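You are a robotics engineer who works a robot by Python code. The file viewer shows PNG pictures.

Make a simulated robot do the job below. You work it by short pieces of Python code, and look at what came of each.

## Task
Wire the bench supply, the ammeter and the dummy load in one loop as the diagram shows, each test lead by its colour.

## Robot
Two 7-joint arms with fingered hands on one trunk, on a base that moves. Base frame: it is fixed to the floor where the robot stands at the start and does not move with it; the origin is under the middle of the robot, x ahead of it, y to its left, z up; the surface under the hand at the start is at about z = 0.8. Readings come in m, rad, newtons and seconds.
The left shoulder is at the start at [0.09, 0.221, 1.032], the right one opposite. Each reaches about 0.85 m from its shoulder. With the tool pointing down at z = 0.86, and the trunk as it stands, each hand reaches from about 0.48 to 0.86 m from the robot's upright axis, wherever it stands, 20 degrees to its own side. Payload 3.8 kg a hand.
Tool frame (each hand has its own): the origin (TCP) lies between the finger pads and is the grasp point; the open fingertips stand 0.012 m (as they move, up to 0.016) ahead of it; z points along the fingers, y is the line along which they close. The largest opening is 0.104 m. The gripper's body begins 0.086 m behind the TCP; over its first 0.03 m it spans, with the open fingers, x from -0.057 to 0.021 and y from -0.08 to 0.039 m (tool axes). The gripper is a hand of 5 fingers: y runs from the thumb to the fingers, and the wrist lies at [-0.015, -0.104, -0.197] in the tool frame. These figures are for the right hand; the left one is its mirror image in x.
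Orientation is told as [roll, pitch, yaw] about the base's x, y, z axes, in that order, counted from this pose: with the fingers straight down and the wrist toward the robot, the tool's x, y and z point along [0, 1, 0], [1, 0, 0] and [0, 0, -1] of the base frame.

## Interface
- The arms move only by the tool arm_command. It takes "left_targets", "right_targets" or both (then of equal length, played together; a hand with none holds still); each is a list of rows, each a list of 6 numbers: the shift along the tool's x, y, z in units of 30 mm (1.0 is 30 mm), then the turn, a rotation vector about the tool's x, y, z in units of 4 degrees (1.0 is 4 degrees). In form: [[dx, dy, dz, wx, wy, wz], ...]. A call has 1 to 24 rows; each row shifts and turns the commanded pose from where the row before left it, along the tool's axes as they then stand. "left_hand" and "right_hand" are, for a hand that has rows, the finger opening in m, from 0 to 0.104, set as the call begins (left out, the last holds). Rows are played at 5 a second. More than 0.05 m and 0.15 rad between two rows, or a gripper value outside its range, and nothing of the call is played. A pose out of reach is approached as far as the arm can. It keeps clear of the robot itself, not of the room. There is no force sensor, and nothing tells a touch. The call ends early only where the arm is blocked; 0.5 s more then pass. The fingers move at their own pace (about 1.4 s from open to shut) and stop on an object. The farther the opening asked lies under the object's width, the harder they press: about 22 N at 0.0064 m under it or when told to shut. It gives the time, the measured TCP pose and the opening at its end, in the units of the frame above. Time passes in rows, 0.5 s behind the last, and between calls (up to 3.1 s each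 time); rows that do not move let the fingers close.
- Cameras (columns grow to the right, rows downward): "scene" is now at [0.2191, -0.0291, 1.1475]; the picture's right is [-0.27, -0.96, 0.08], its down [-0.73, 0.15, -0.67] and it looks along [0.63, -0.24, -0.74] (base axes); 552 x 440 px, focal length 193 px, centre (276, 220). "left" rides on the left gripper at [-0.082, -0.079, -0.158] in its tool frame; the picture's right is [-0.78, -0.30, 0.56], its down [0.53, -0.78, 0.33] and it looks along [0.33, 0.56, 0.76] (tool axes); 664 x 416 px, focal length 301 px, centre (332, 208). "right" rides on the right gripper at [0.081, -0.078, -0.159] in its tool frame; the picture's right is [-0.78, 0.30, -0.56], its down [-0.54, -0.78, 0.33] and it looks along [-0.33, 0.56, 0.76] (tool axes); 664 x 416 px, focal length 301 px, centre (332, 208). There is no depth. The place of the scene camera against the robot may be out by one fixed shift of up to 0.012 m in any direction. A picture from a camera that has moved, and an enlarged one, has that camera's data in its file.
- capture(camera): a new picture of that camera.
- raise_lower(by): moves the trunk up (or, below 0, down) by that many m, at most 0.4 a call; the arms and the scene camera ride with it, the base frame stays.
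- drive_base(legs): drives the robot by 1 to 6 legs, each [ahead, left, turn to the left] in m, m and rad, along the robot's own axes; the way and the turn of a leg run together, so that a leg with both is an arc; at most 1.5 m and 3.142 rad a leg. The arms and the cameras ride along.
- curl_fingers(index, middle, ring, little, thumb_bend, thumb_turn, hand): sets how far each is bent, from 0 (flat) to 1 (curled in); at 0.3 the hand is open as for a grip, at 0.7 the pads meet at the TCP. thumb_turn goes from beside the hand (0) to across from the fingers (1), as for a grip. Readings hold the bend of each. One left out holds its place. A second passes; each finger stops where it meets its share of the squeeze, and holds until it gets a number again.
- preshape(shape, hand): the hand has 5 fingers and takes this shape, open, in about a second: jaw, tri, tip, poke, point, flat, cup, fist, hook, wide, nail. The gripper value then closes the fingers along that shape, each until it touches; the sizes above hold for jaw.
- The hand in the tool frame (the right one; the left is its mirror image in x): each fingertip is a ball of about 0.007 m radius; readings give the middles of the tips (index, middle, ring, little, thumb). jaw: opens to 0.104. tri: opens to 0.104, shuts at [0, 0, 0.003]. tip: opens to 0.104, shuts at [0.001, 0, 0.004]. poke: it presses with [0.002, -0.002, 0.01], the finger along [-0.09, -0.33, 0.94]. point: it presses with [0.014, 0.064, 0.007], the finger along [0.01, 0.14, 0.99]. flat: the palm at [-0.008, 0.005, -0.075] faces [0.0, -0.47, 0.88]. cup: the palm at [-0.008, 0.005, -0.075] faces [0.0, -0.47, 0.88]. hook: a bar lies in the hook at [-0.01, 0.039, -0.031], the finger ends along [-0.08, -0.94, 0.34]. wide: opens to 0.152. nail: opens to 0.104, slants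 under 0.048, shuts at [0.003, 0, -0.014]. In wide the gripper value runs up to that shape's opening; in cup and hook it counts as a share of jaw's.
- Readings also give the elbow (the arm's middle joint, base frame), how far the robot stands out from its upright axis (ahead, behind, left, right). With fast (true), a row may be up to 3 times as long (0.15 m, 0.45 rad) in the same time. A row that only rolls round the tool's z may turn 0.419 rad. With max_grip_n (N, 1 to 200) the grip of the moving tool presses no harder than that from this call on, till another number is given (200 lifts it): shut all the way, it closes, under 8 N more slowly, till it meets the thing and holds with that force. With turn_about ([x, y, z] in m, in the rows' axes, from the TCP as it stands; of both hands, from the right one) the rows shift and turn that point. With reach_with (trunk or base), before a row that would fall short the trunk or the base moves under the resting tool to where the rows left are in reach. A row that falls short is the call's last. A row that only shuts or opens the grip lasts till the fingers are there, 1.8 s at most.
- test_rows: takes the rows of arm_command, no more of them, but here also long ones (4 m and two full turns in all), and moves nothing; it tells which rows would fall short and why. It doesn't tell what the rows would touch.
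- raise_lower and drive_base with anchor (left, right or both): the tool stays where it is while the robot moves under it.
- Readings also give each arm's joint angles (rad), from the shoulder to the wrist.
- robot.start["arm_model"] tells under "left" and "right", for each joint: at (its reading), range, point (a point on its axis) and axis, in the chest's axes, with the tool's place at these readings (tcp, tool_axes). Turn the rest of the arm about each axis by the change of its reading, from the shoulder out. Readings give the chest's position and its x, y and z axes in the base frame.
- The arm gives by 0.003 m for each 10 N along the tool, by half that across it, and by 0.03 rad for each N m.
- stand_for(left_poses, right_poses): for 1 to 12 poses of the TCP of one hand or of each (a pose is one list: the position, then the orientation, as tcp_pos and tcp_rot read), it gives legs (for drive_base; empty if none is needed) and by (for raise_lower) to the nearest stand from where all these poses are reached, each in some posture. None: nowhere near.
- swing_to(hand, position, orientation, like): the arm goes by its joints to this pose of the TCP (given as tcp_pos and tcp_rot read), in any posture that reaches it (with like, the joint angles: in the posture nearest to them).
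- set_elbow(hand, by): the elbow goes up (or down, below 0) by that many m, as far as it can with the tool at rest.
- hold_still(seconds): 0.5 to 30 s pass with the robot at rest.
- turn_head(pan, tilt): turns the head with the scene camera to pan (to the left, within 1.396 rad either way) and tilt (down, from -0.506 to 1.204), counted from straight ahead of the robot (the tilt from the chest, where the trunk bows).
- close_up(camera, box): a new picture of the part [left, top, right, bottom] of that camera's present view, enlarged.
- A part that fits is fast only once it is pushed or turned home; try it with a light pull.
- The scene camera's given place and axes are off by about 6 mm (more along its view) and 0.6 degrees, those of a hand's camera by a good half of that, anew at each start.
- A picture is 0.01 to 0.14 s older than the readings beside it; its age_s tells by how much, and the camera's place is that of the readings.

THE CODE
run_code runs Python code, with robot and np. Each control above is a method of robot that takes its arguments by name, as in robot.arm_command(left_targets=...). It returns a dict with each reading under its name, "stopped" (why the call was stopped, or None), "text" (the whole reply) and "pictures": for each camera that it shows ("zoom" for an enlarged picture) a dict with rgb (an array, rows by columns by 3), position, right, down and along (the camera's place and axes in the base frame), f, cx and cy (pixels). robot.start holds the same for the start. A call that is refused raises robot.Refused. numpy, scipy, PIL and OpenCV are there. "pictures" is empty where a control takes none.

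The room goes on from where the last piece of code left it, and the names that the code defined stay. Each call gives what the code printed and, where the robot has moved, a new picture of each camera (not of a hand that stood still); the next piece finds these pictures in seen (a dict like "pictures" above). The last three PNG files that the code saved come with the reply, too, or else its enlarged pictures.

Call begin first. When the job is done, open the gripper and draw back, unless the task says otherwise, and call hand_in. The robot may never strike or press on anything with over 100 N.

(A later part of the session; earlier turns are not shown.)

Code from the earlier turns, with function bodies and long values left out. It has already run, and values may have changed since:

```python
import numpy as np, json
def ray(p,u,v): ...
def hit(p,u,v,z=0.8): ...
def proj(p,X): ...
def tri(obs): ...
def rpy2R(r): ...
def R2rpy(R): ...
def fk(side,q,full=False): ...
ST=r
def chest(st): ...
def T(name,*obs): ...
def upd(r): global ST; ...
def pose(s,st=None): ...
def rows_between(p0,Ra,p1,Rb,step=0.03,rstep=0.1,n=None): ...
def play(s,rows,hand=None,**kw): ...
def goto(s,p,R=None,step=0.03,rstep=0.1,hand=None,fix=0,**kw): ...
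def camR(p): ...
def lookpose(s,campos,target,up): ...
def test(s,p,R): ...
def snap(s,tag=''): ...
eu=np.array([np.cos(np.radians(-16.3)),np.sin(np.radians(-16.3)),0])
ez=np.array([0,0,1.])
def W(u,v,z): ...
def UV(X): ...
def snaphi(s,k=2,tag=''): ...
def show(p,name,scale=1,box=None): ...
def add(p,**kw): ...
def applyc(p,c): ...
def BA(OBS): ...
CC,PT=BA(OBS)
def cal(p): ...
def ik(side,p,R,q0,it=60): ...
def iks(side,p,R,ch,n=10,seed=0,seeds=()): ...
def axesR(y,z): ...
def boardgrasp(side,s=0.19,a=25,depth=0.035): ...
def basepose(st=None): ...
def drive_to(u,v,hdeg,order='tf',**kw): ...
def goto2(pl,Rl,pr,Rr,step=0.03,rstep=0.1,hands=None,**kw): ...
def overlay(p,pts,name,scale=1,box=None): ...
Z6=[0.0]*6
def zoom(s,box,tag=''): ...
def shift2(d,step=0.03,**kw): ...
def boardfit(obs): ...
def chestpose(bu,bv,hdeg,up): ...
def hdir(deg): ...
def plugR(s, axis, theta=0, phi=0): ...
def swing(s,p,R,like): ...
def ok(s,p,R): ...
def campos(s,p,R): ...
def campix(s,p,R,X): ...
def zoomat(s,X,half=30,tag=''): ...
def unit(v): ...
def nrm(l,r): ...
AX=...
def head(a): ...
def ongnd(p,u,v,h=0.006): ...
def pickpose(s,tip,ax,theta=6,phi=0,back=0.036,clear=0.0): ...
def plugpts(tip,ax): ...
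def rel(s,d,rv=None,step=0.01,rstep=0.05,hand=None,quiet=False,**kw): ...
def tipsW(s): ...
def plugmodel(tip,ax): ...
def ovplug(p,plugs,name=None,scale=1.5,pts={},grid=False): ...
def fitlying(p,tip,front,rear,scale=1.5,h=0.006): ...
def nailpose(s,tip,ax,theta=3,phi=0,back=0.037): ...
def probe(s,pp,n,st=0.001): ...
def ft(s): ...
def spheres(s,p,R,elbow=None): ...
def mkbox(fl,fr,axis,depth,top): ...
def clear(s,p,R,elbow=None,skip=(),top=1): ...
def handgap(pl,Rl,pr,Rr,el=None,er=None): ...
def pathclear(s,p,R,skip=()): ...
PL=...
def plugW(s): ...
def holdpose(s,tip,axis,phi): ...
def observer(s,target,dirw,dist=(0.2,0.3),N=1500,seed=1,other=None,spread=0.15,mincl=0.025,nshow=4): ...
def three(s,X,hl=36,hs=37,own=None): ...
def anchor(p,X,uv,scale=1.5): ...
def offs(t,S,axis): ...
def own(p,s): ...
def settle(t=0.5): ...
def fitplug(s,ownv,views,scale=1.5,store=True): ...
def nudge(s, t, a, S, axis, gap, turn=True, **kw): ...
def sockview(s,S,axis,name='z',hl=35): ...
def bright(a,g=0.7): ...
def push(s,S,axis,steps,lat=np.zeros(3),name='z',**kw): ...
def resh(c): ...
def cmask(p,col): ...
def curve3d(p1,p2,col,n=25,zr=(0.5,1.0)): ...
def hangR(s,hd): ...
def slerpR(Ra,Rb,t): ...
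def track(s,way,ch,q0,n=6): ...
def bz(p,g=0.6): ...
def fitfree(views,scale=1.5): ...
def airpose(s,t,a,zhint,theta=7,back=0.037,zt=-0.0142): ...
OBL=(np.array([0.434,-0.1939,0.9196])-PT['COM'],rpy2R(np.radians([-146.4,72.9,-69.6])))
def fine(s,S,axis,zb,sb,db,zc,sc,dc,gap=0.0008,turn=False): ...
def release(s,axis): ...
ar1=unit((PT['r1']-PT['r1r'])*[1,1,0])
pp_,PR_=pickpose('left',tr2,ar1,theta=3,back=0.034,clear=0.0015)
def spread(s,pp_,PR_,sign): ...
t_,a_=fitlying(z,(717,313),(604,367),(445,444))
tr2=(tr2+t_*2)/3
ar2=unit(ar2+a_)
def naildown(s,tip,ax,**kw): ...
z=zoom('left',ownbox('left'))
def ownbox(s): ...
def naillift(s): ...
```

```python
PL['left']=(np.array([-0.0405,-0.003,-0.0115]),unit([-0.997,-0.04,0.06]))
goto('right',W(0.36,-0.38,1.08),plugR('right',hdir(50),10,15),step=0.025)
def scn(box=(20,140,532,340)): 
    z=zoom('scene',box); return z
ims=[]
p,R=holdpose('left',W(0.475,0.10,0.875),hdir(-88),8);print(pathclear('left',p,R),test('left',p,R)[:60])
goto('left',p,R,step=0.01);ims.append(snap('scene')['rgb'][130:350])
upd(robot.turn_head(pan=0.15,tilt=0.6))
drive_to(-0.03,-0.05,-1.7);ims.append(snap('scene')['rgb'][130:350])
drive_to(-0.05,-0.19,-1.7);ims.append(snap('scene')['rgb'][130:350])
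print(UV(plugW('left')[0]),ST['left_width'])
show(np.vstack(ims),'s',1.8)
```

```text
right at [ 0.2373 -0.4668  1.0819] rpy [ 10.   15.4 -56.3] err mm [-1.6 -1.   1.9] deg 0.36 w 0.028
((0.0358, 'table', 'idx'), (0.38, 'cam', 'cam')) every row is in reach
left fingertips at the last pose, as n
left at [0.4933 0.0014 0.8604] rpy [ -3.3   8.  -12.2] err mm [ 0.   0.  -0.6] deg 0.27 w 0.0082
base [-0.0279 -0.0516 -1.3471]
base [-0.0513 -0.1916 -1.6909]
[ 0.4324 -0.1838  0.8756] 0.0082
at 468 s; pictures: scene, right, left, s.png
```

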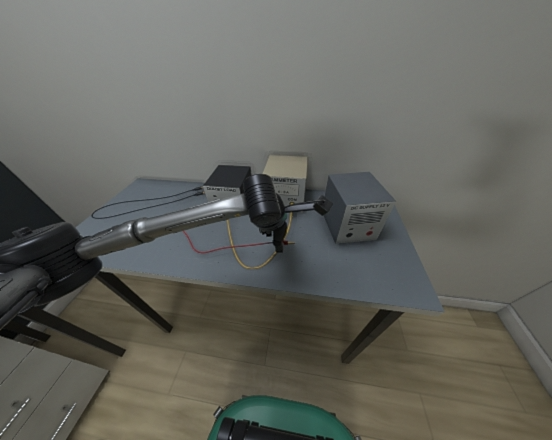

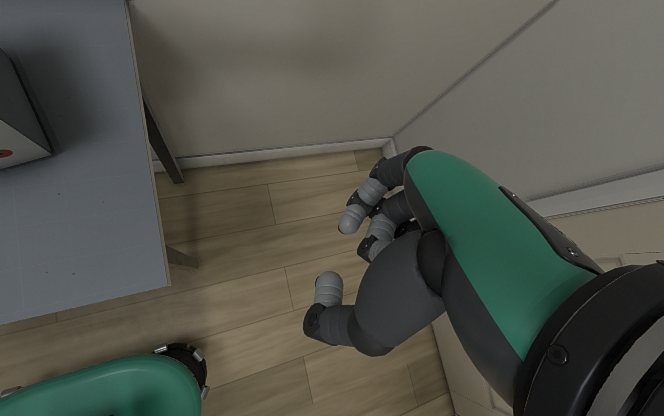

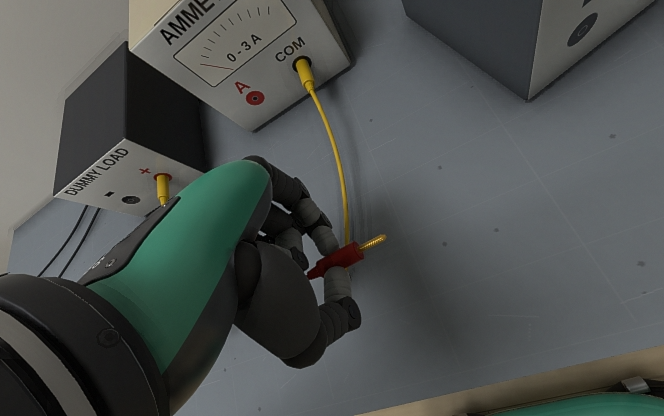

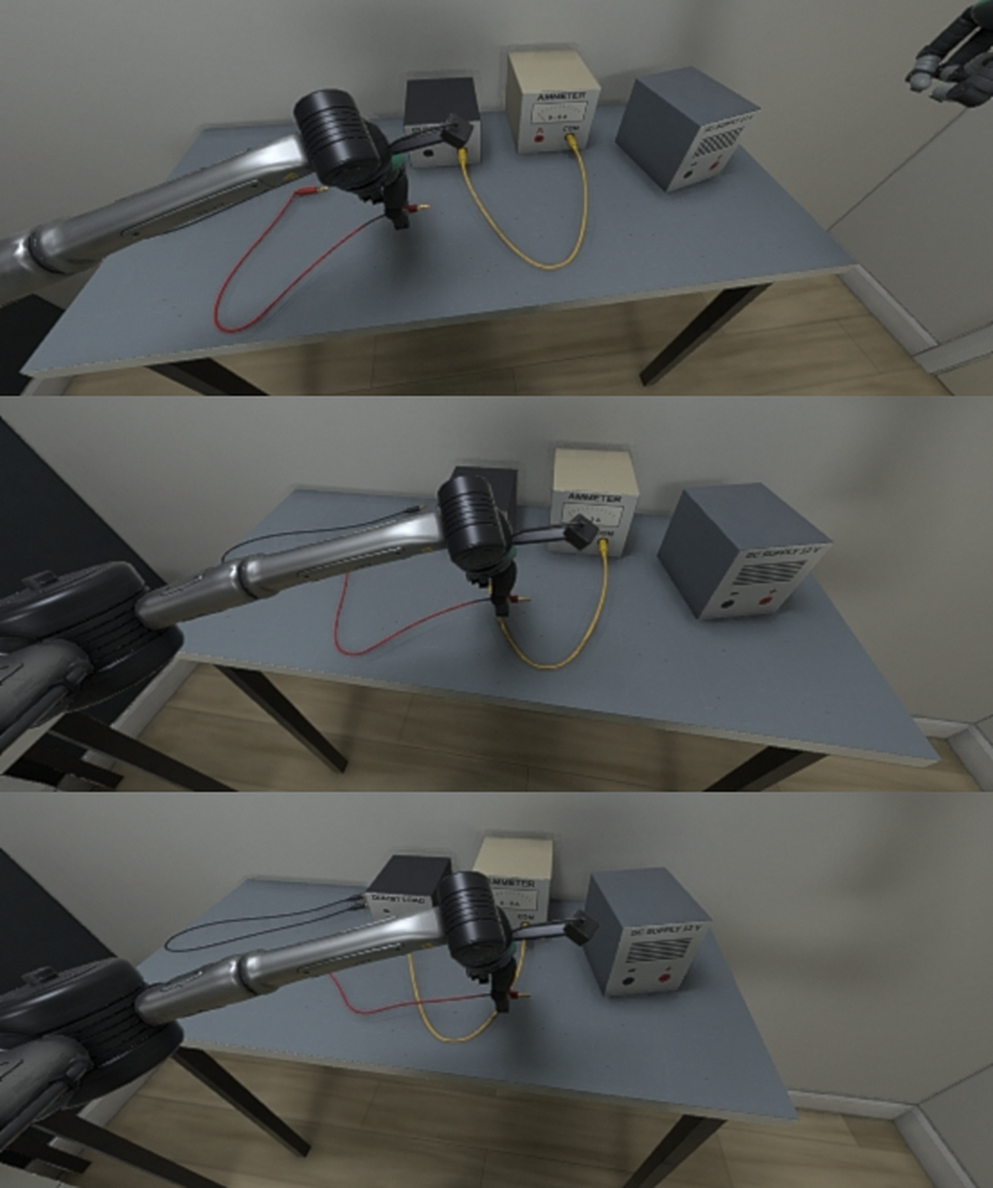

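```python
drive_to(-0.06,-0.37,-1.7);ims=[snap('scene')['rgb'][130:350]]
print(UV(plugW('left')[0]))
p,R=holdpose('left',W(0.45,-0.40,0.86),hdir(-45),15);print(pathclear('left',p,R),test('left',p,R)[:60])
goto('left',p,R,step=0.01,rstep=0.05);ims.append(snap('scene')['rgb'][130:350])
drive_to(-0.075,-0.66,11,order='ft',anchor='left');print(UV(plugW('left')[0]),ST['left_joint angles'],UV(pose('right')[0]))
p,R=holdpose('left',PT['Sp']-AX['S']*0.045,AX['S'],25);print(pathclear('left',p,R),test('left',p,R)[:60],test('left',p+AX['S']*0.07,R)[:60],clear('left',p+AX['S']*0.063,R,top=3)[:4])
ims.append(snap('scene')['rgb'][130:350])
show(np.vstack(ims),'s',1.8)
```

```text
base [-0.0561 -0.3665 -1.6336]
[ 0.426  -0.36    0.8756]
((0.0238, 'sup', 'idxPIP'), (0.346, 'cbl', 'cam')) every row is in reach
left fingertips at the last pose, as n
left at [ 0.2999 -0.4734  0.8446] rpy [-2.8 15.2 31. ] err mm [ 1.4  3.  -1.6] deg 0.15 w 0.0077
base [-0.078  -0.6633 11.6017]
[ 0.4524 -0.3984  0.859 ] [1.447, 0.841, -1.41, 1.763, -2.149, 1.499, -1.567] [ 0.3902 -1.0432  1.081 ]
((0.0202, 'table', 'idxDIP'), (0.512, 'w3', 'cam')) every row is in reach
left fingertips at the last pose, as n every row is in reach
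left fingertips at the last pose, as n [(0.0031, 'sup', 'idxMCP'), (0.0044, 'sup', 'thenar'), (0.0049, 'sup', 'w1'), (0.0202, 'table', 'idxDIP')]
at 483 s; pictures: scene, right, left, s.png
```

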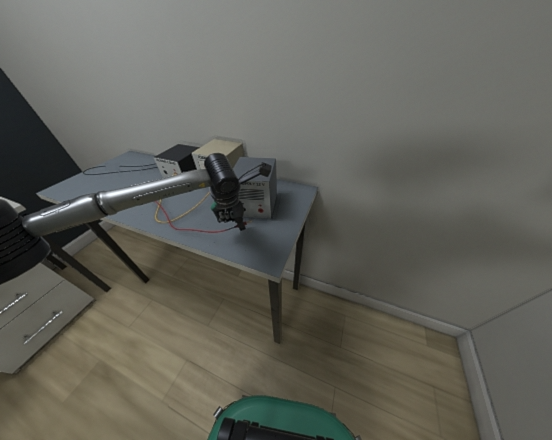

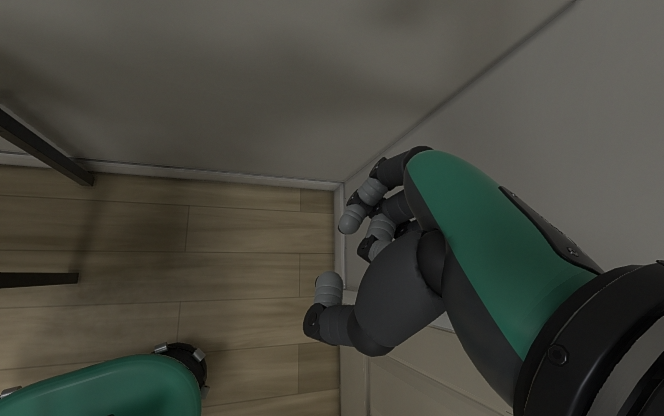

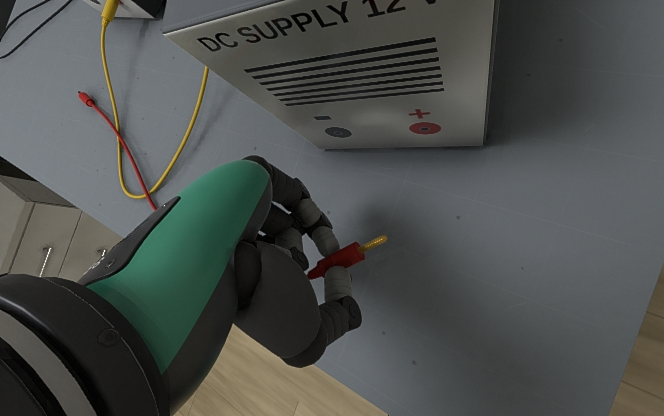

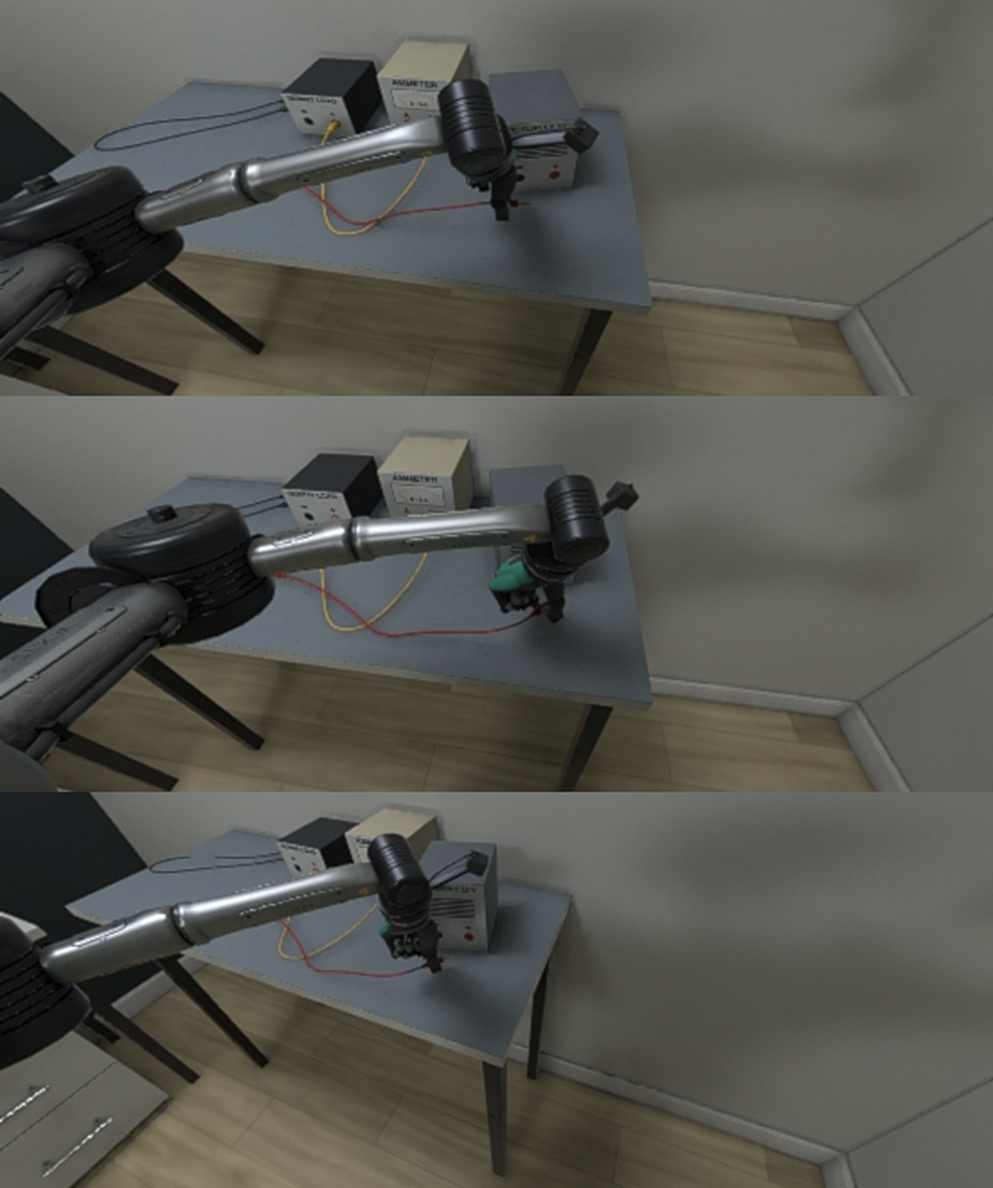

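```python
goto('left',p,R,step=0.01,rstep=0.05)
def frame(ax): return np.array([ax,np.cross(ez,ax),ez]).T
def obspose(s,S,axis):
    FA=frame(AX['A']); d=FA.T@OBL[0]; Rl=FA.T@OBL[1]
    if s=='right': M=np.diag([1,-1,1.]); d=M@d; Rl=M@Rl@np.diag([-1,1,1.])
    F=frame(axis); return S+F@d,F@Rl
po,Ro=obspose('right',PT['Sp'],AX['S'])
t=test('right',po,Ro);print(pathclear('right',po,Ro),t[:200])
if t.startswith('every'):
    goto('right',po,Ro,step=0.025,rstep=0.08);settle();print(ST['right_joint angles'])
    za=zoom('left',ownbox('left'));zb=zoomat('right',PT['Sp']-AX['S']*0.045,50);zc=zoomat('scene',PT['Sp']-AX['S']*0.045,37)
    pts={k:PT[k] for k in ('Sp','Sm')}
    ovplug(bz(za),[],'za');ovplug(bz(zb),[],'zb',pts=pts);ovplug(bz(zc),[],'zc',pts=pts)
```

```text
left at [ 0.3037 -0.5227  0.8262] rpy [-2.3 24.8 88.5] err mm [-1.4  0.8 -0.9] deg 0.26 w 0.0068
((0.0597, 'table', 'idxPIP'), (0.085, 'w1', 'idx')) every row is in reach
right fingertips at the last pose, as now bent (base frame): [[0.22, -0.616, 0.896], [0.201, -0.651, 0.91], [0.183, -0.657, 0.908], [0.17, -0.662, 0.906], [0.212, -0.626, 0.937]]
right at [ 0.214  -0.6064  0.9174] rpy [146.6  73.   47.7] err mm [-1.5  1.2 -1.5] deg 0.13 w 0.028
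[1.122, 0.873, -1.34, 1.909, 2.016, -0.478, 1.976]
at 493 s; pictures: scene, right, left, za.png, zb.png, zc.png
```

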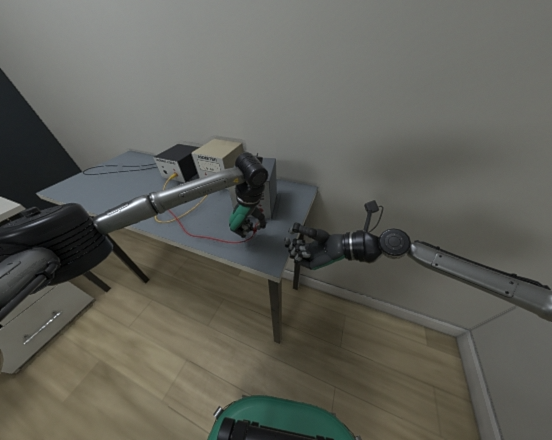

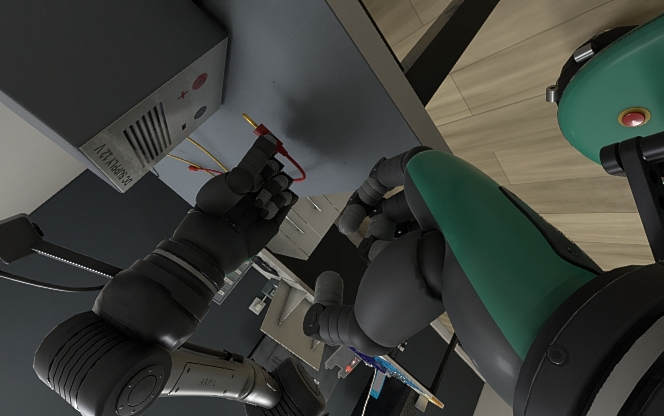

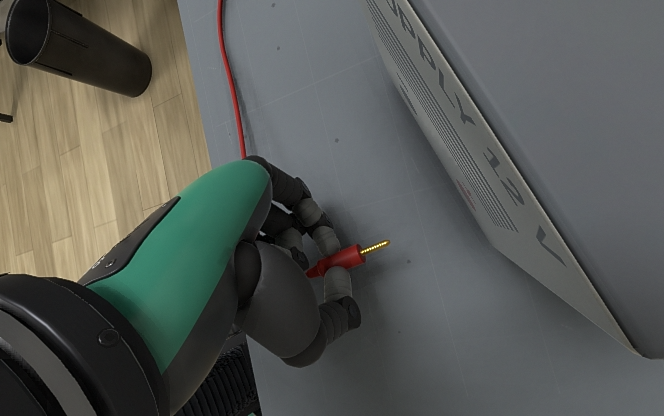

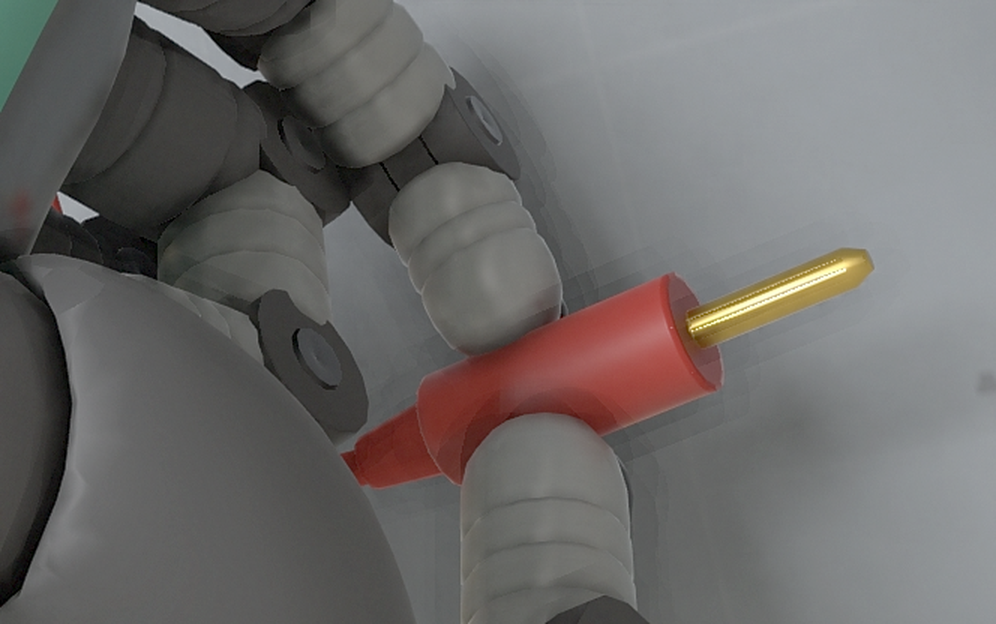

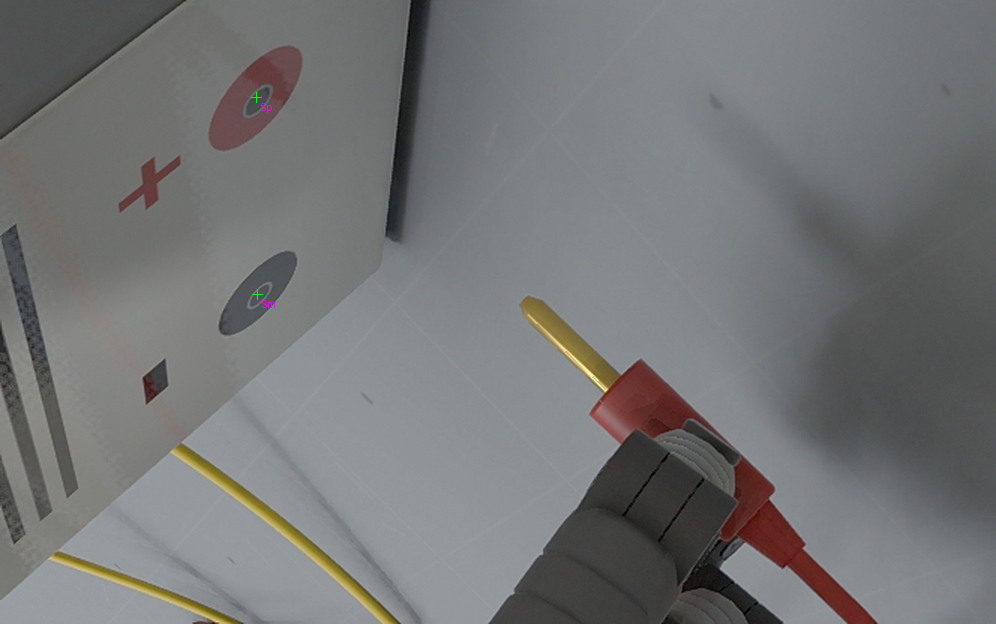

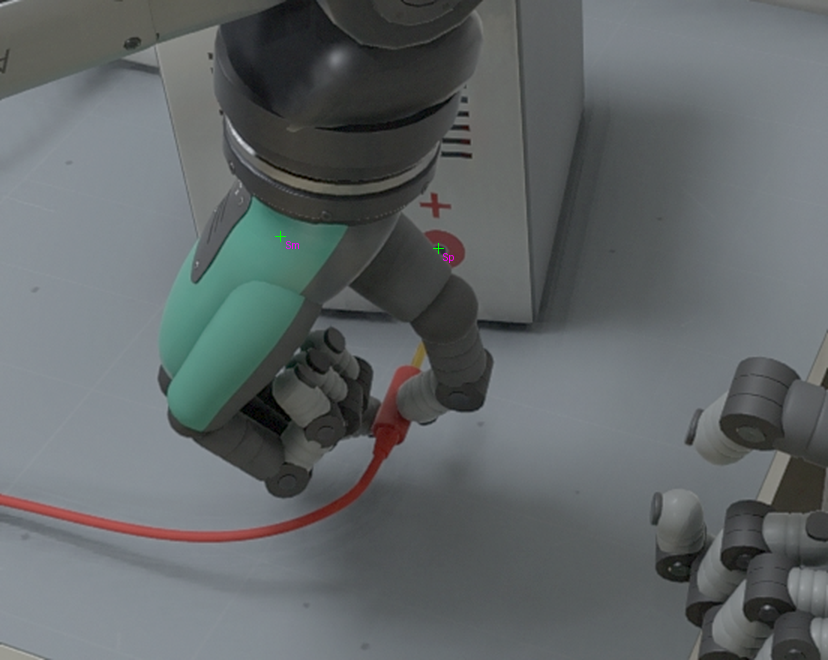

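```python
t,a=fitplug('left',(za,dict(t=(869,261),f=(695,332),r=(444,430),e=(364,462))),[(anchor(zb,PT['Sp'],(258,101)),dict(t=(524,300),f=(616,388),e=(794,557))),(zc,dict(e=(381,455)))])
print(offs(t,PT['Sp'],AX['S']))
nudge('left',t,a,PT['Sp'],AX['S'],0.03);settle()
za=zoom('left',ownbox('left'));ovplug(bz(own(za,'left')),[plugW('left')],'za')
t,a=plugW('left');print(offs(t,PT['Sp'],AX['S']),head(a))
rel('left',AX['S']*0.025,step=0.004);settle()
zb,zc=sockview('left',PT['Sp'],AX['S'])
```

```text
anchor shift mm [ 0.4 -0.1 -0.1]
res mm [-0.2  0.1 -0.2 -0.  -0.   0.2  0.5 -0.1  0.1  0.1  0.1 -0.1  0.4 -0.1 -0.3 -0.7] tool shift [-0.5 -2.2 -0.8]
tool tip [-0.0392 -0.0054 -0.0089] axis [-0.9897 -0.115   0.0849] world [ 0.4766 -0.4089  0.8379] head 7.5 pitch 0.4
[-47.1  -4.6  -2.4]
left moved mm (uvz) [14.5  6.5  2.8] now [ 0.4539 -0.4095  0.8298] w 0.0069
[-30.8   4.    0.7] 12.088127052359086
left moved mm (uvz) [23.   3.8 -1.3] now [ 0.4768 -0.4056  0.8284] w 0.0069
at 498 s; pictures: scene, left, za.png, zb.png, zc.png
```

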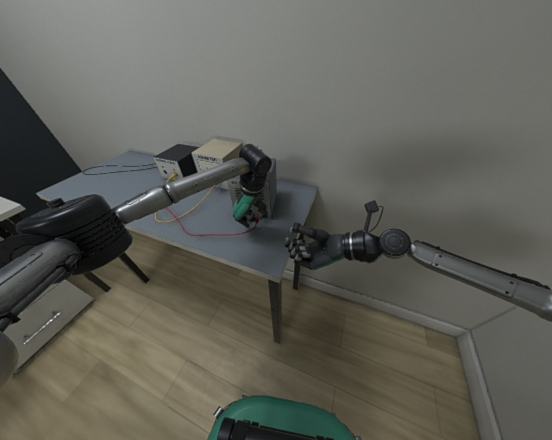

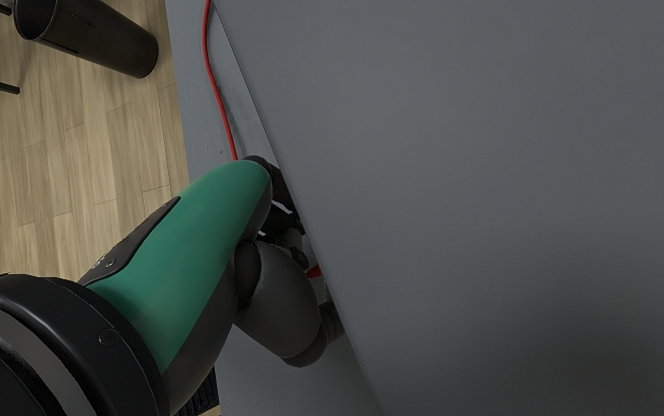

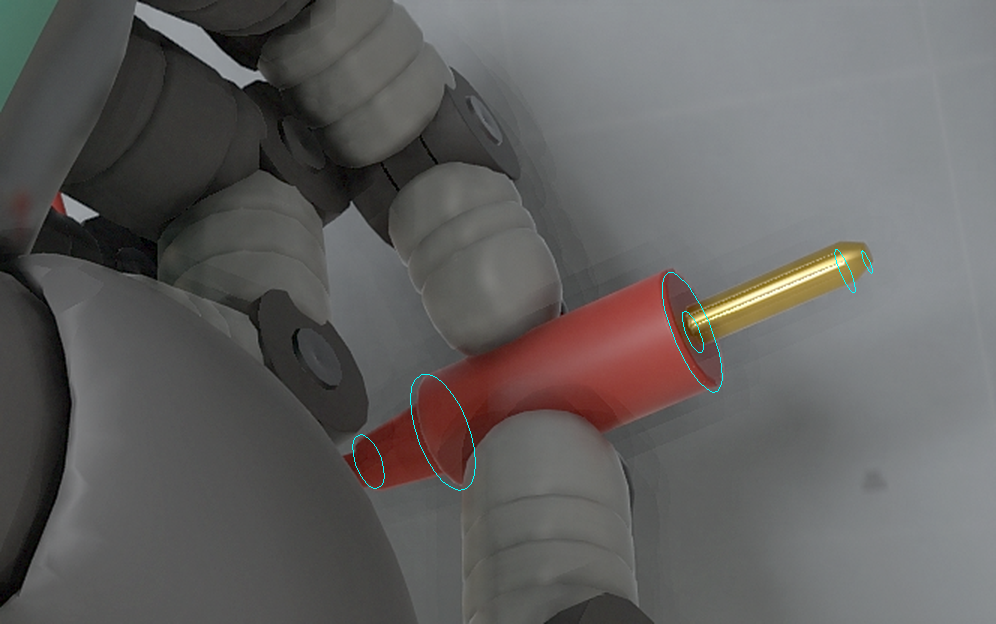

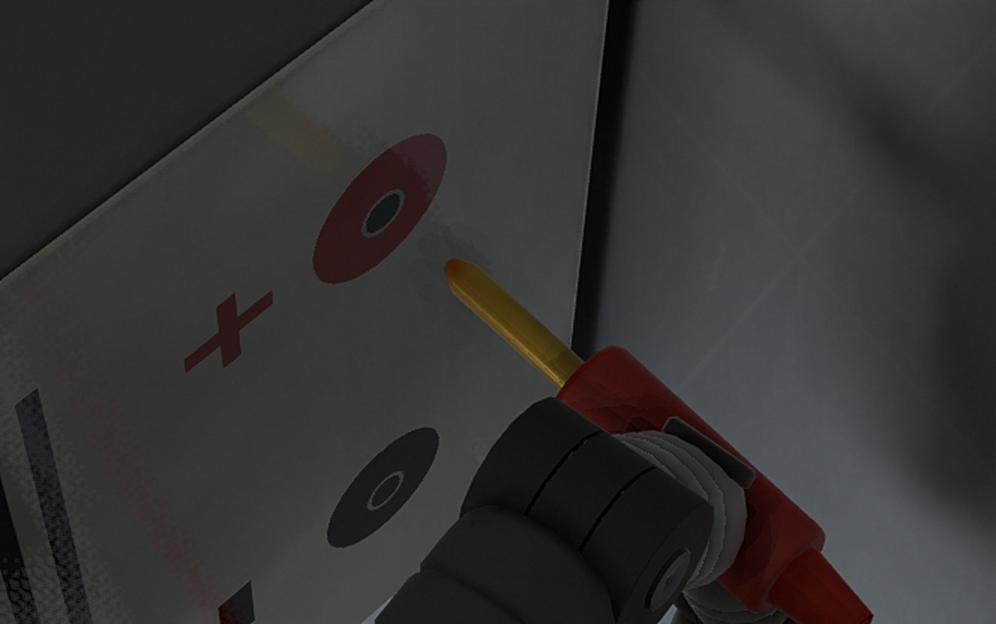

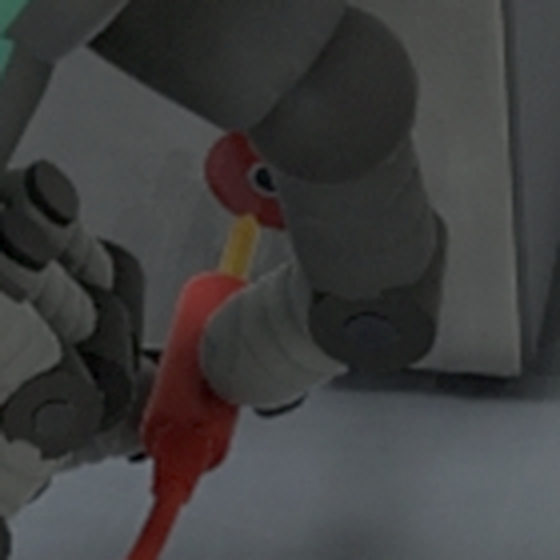

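```python
zb,zc=fine('left',PT['Sp'],AX['S'],zb,(384,213),dict(t=(449,264),f=(585,378)),zc,(268,178),dict(t=(249,216),e=(171,497)),gap=0.001)
```

```text
anchor shift mm [ 0.5 -0.1 -0.1]
anchor shift mm [0.4 0.  0.5]
res mm [-0.2 -0.4  0.1  0.4 -0.   0.2 -0.  -0. ] tool shift [0. 0. 0.]
tool tip [-0.0392 -0.0054 -0.0089] axis [-0.9897 -0.115   0.0849] world [ 0.5147 -0.3945  0.8389] head 12.8 pitch 0.4
offset [-6.9  1.4 -1.4]
left moved mm (uvz) [6.4 0.2 0.8] now [ 0.4832 -0.4054  0.8294] w 0.0069
at 499 s; pictures: scene, left, zb.png, zc.png
```

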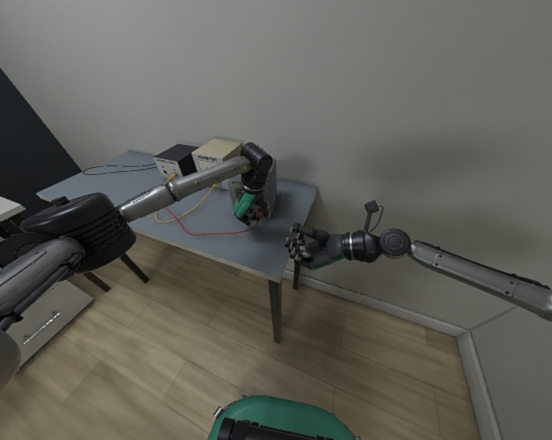

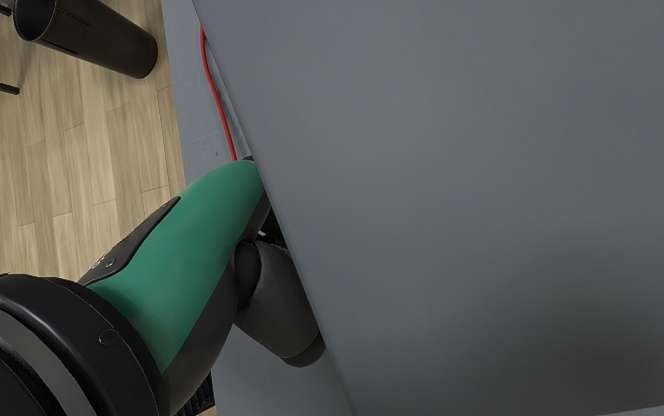

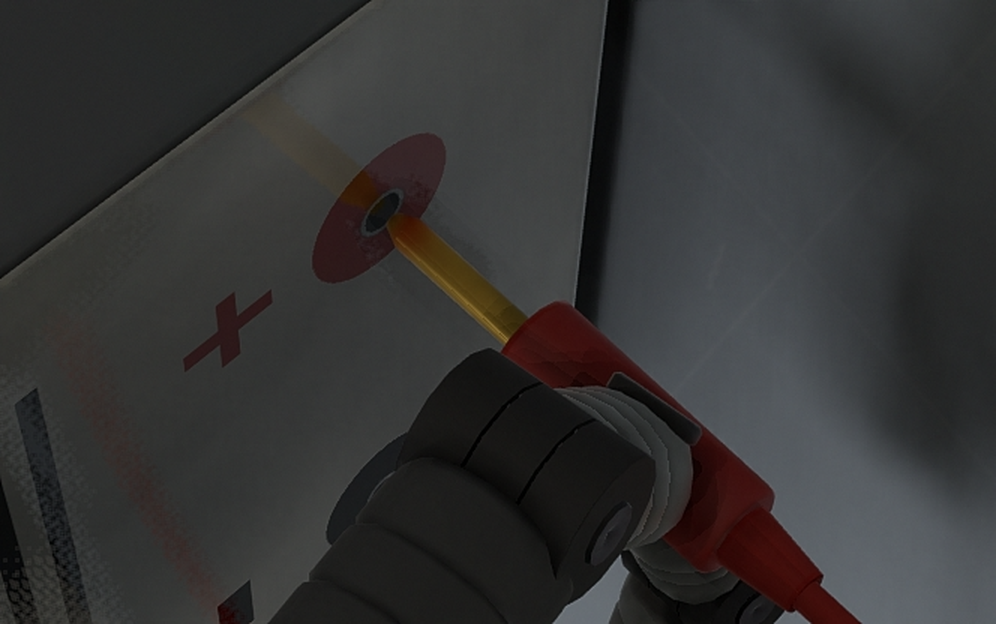

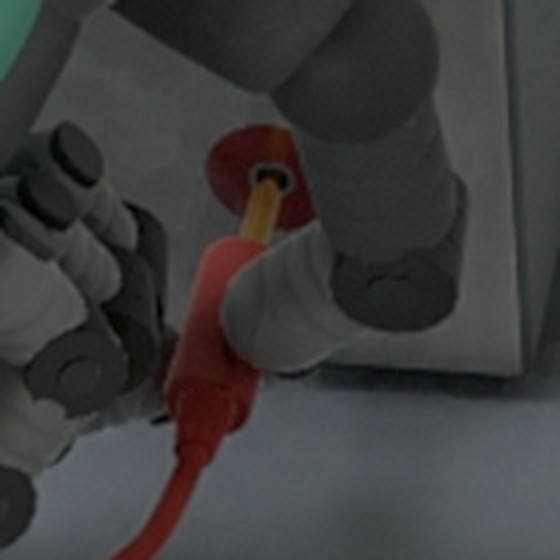

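```python
push('left',PT['Sp'],AX['S'],[0.001,0.002,0.002,0.003])
```

```text
0 tip by readings [-0.2  1.5 -0.2] 0.0069 [[-4.0, 9.1, -13.5], [-2.9, -13.0, -14.7]]
1 tip by readings [1.1 2.2 0.2] 0.0069 [[-4.0, 9.1, -13.5], [-2.9, -13.0, -14.7]]
2 tip by readings [ 3.7  2.  -0.6] 0.0069 [[-4.0, 9.1, -13.5], [-2.9, -13.0, -14.7]]
3 tip by readings [6.5 2.6 1.1] 0.0069 [[-4.0, 9.1, -13.5], [-2.4, -12.0, -15.2]]
at 502 s; pictures: scene, left, z.png
```

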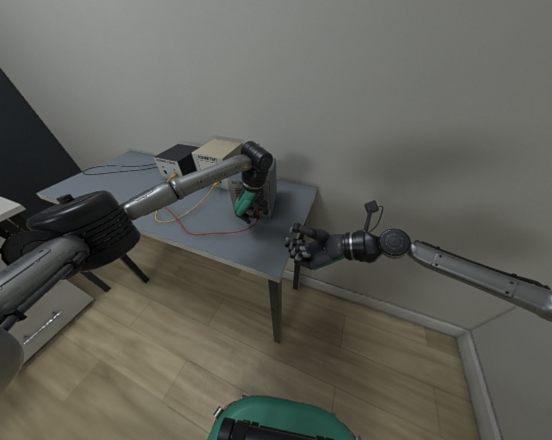

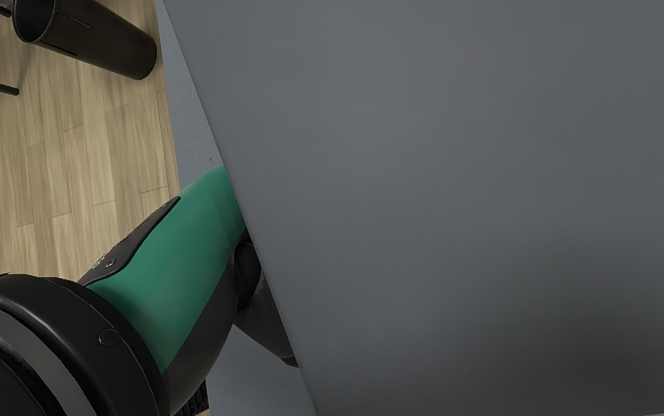

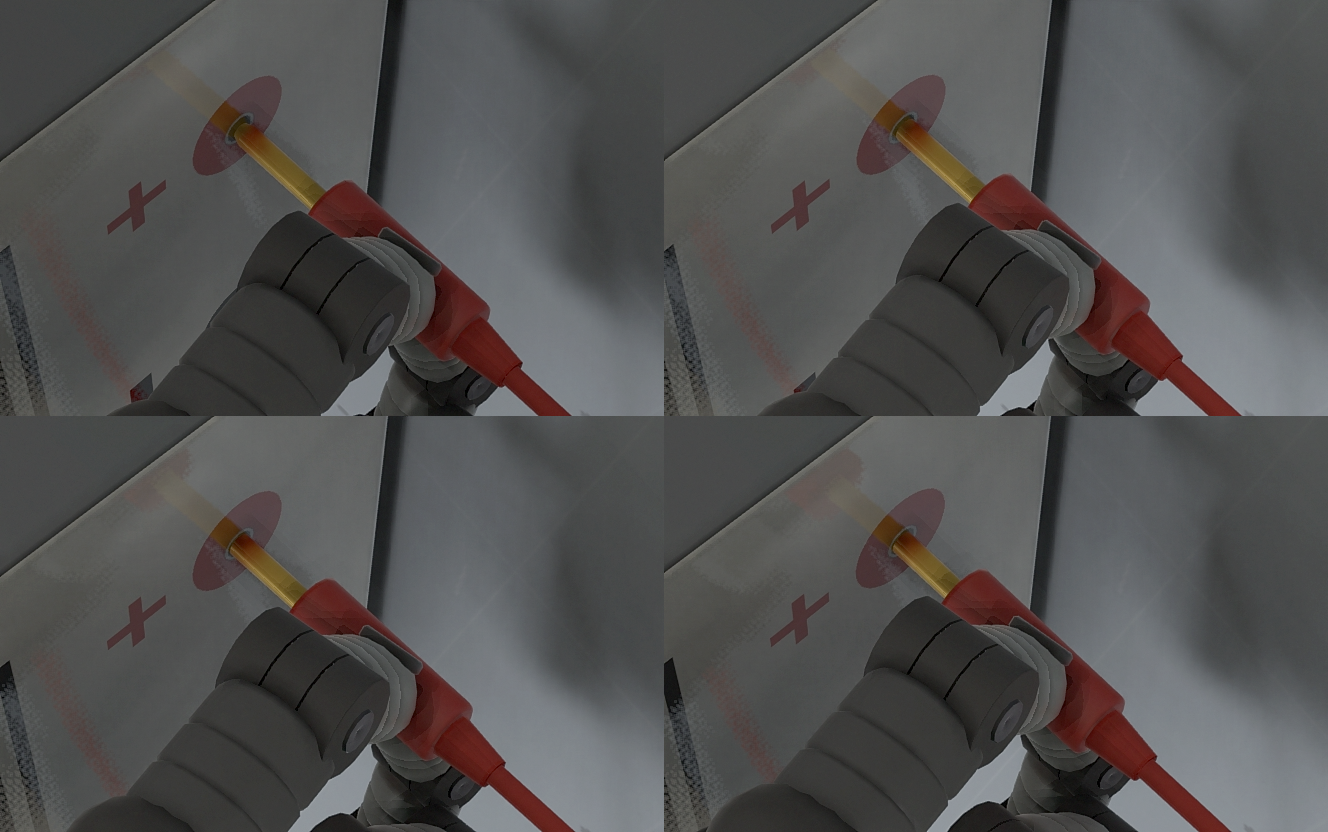

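```python
play('left',[Z6]*3,hand=0.0,max_grip_n=10)
push('left',PT['Sp'],AX['S'],[0.003,0.003,0.003,0.003,0.002,0.002])
```

```text
0 tip by readings [8.8 1.4 1.3] 0.006 [[-5.4, 8.8, -13.9], [-2.5, -11.9, -15.0]]
1 tip by readings [12.1  0.3  0.6] 0.006 [[-5.4, 8.8, -13.9], [-2.5, -11.9, -15.0]]
2 tip by readings [15.1  1.6  0.1] 0.0057 [[-5.4, 8.8, -13.9], [-2.1, -11.6, -14.9]]
3 tip by readings [16.1  1.2  0.1] 0.0061 [[-5.4, 8.8, -13.9], [-3.1, -12.3, -14.9]]
4 tip by readings [18.5  1.7  0.7] 0.0061 [[-5.2, 9.1, -12.4], [-3.1, -12.3, -14.9]]
5 tip by readings [20.2  2.1  0.3] 0.0061 [[-5.2, 9.1, -12.4], [-3.1, -12.3, -14.9]]
at 507 s; pictures: scene, left, z.png
```

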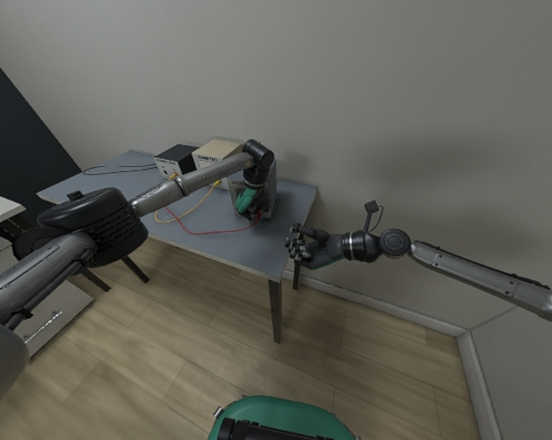

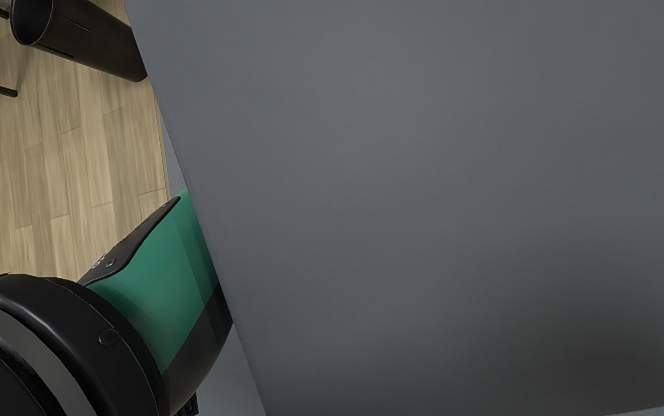

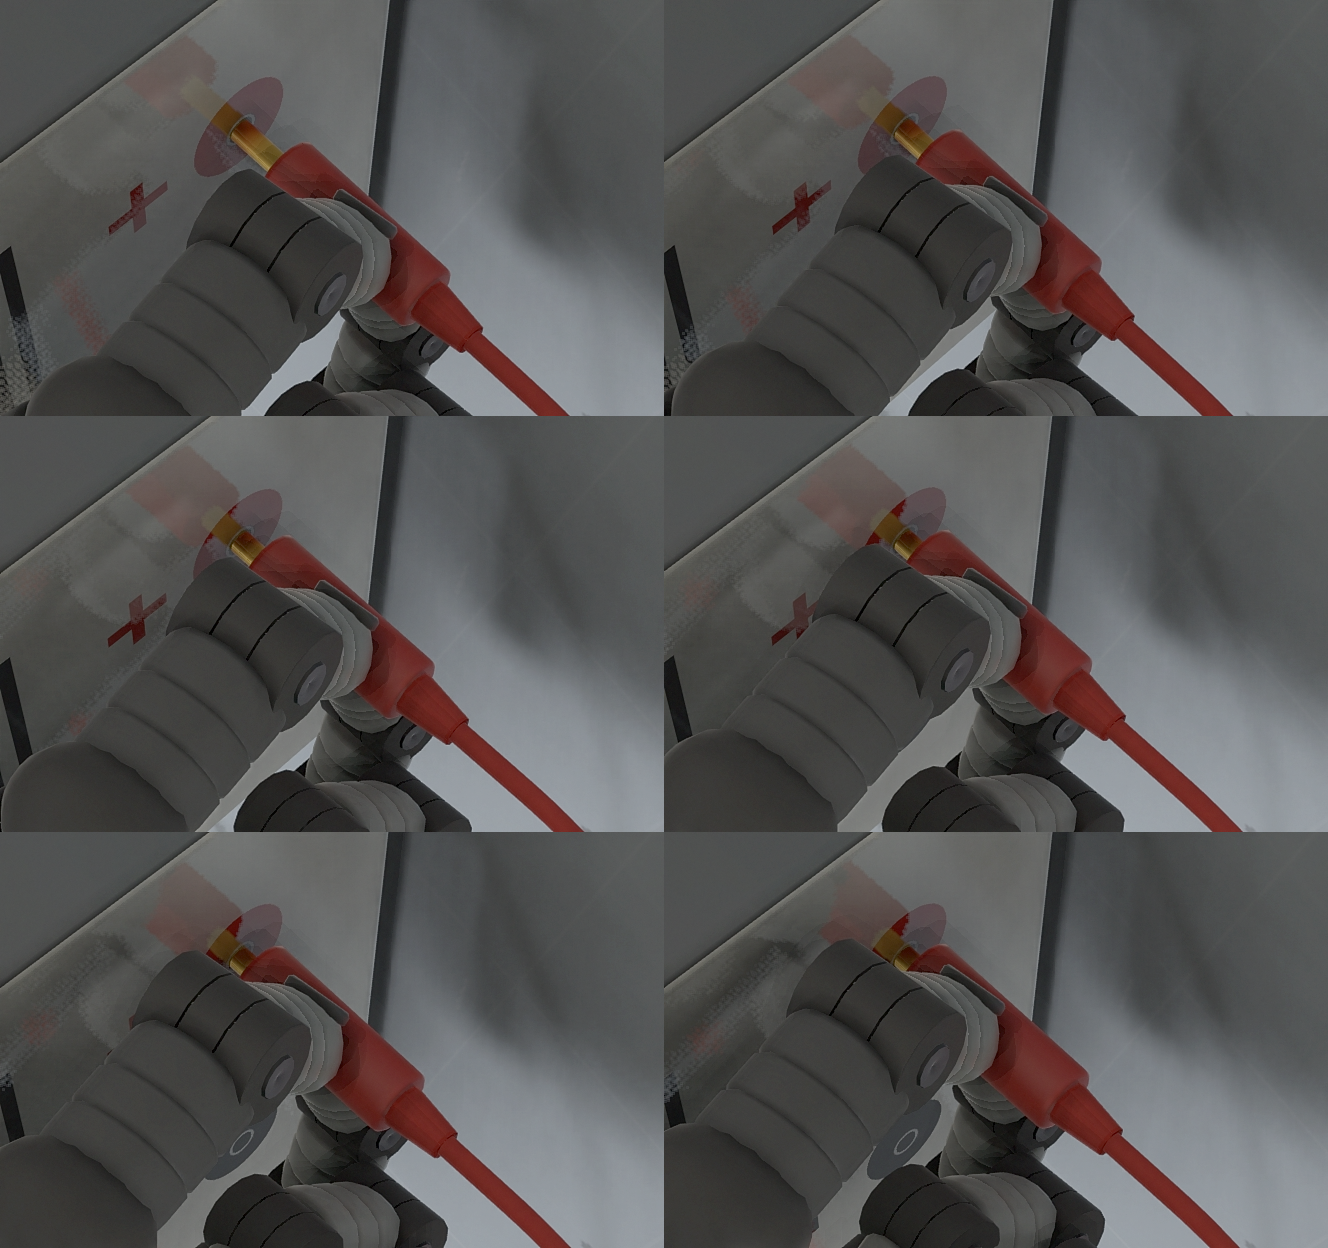

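```python
rel('left',-AX['S']*0.002,step=0.002,quiet=True)
play('left',[Z6]*4,hand=0.02)
push('left',PT['Sp'],AX['S'],[-0.0065],name='z0')
play('left',[Z6],hand=0.0,max_grip_n=5);play('left',[Z6]*2)
play('left',[Z6]*3,hand=0.0,max_grip_n=14)
push('left',PT['Sp'],AX['S'],[0.0,0.003,0.002,0.002])
```

```text
0 tip by readings [15.1  2.1  0.7] 0.0208 [[-3.6, 17.2, -14.9], [-3.5, -18.3, -14.5]]
0 tip by readings [15.8  1.4  0.4] 0.0042 [[-7.4, 8.6, -12.7], [-1.8, -12.0, -14.9]]
1 tip by readings [15.9  0.7  0.9] 0.0042 [[-6.3, 8.1, -12.7], [-1.8, -12.0, -14.9]]
2 tip by readings [16.7  1.8  0.3] 0.0042 [[-6.3, 8.1, -12.7], [-1.8, -12.0, -14.9]]
3 tip by readings [18.1  1.1  1.5] 0.0042 [[-6.3, 8.1, -12.7], [-3.0, -12.2, -14.7]]
at 517 s; pictures: scene, z0.png, z.png
```

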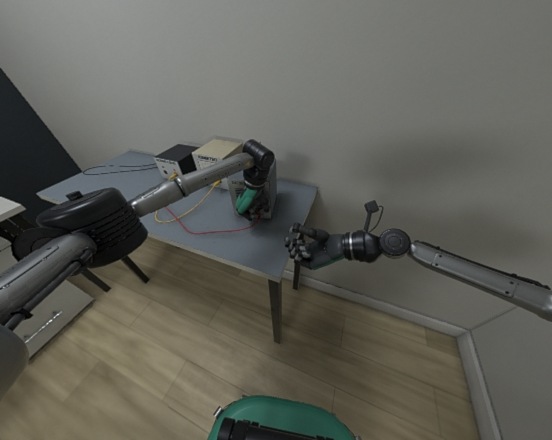

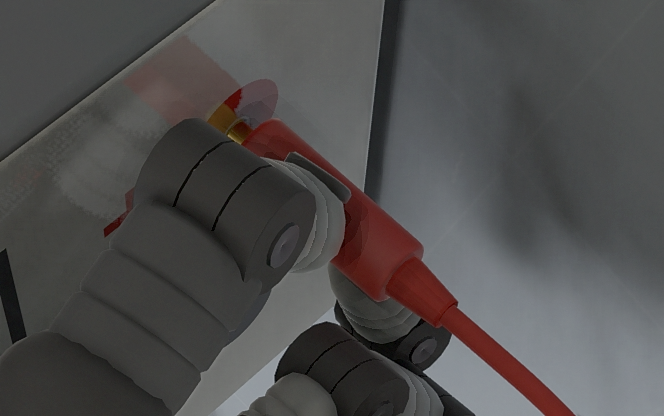

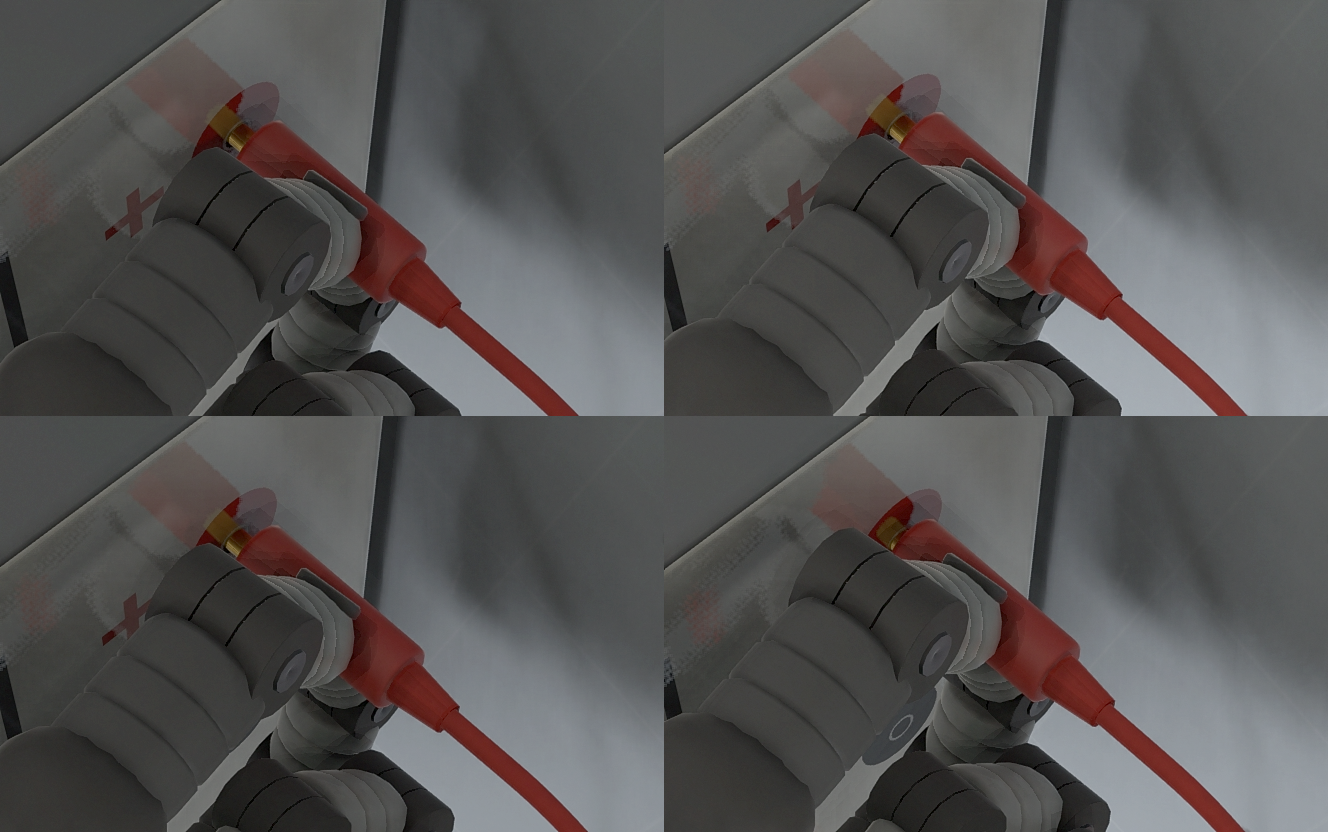

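```python
push('left',PT['Sp'],AX['S'],[0.0015,0.0015])
```

```text
0 tip by readings [20.5  0.4  0.1] 0.0042 [[-6.3, 8.1, -12.7], [-3.0, -12.2, -14.7]]
1 tip by readings [21.5  1.7  1. ] 0.0042 [[-6.3, 8.1, -12.7], [-3.0, -12.2, -14.7]]
at 518 s; pictures: scene, z.png
```

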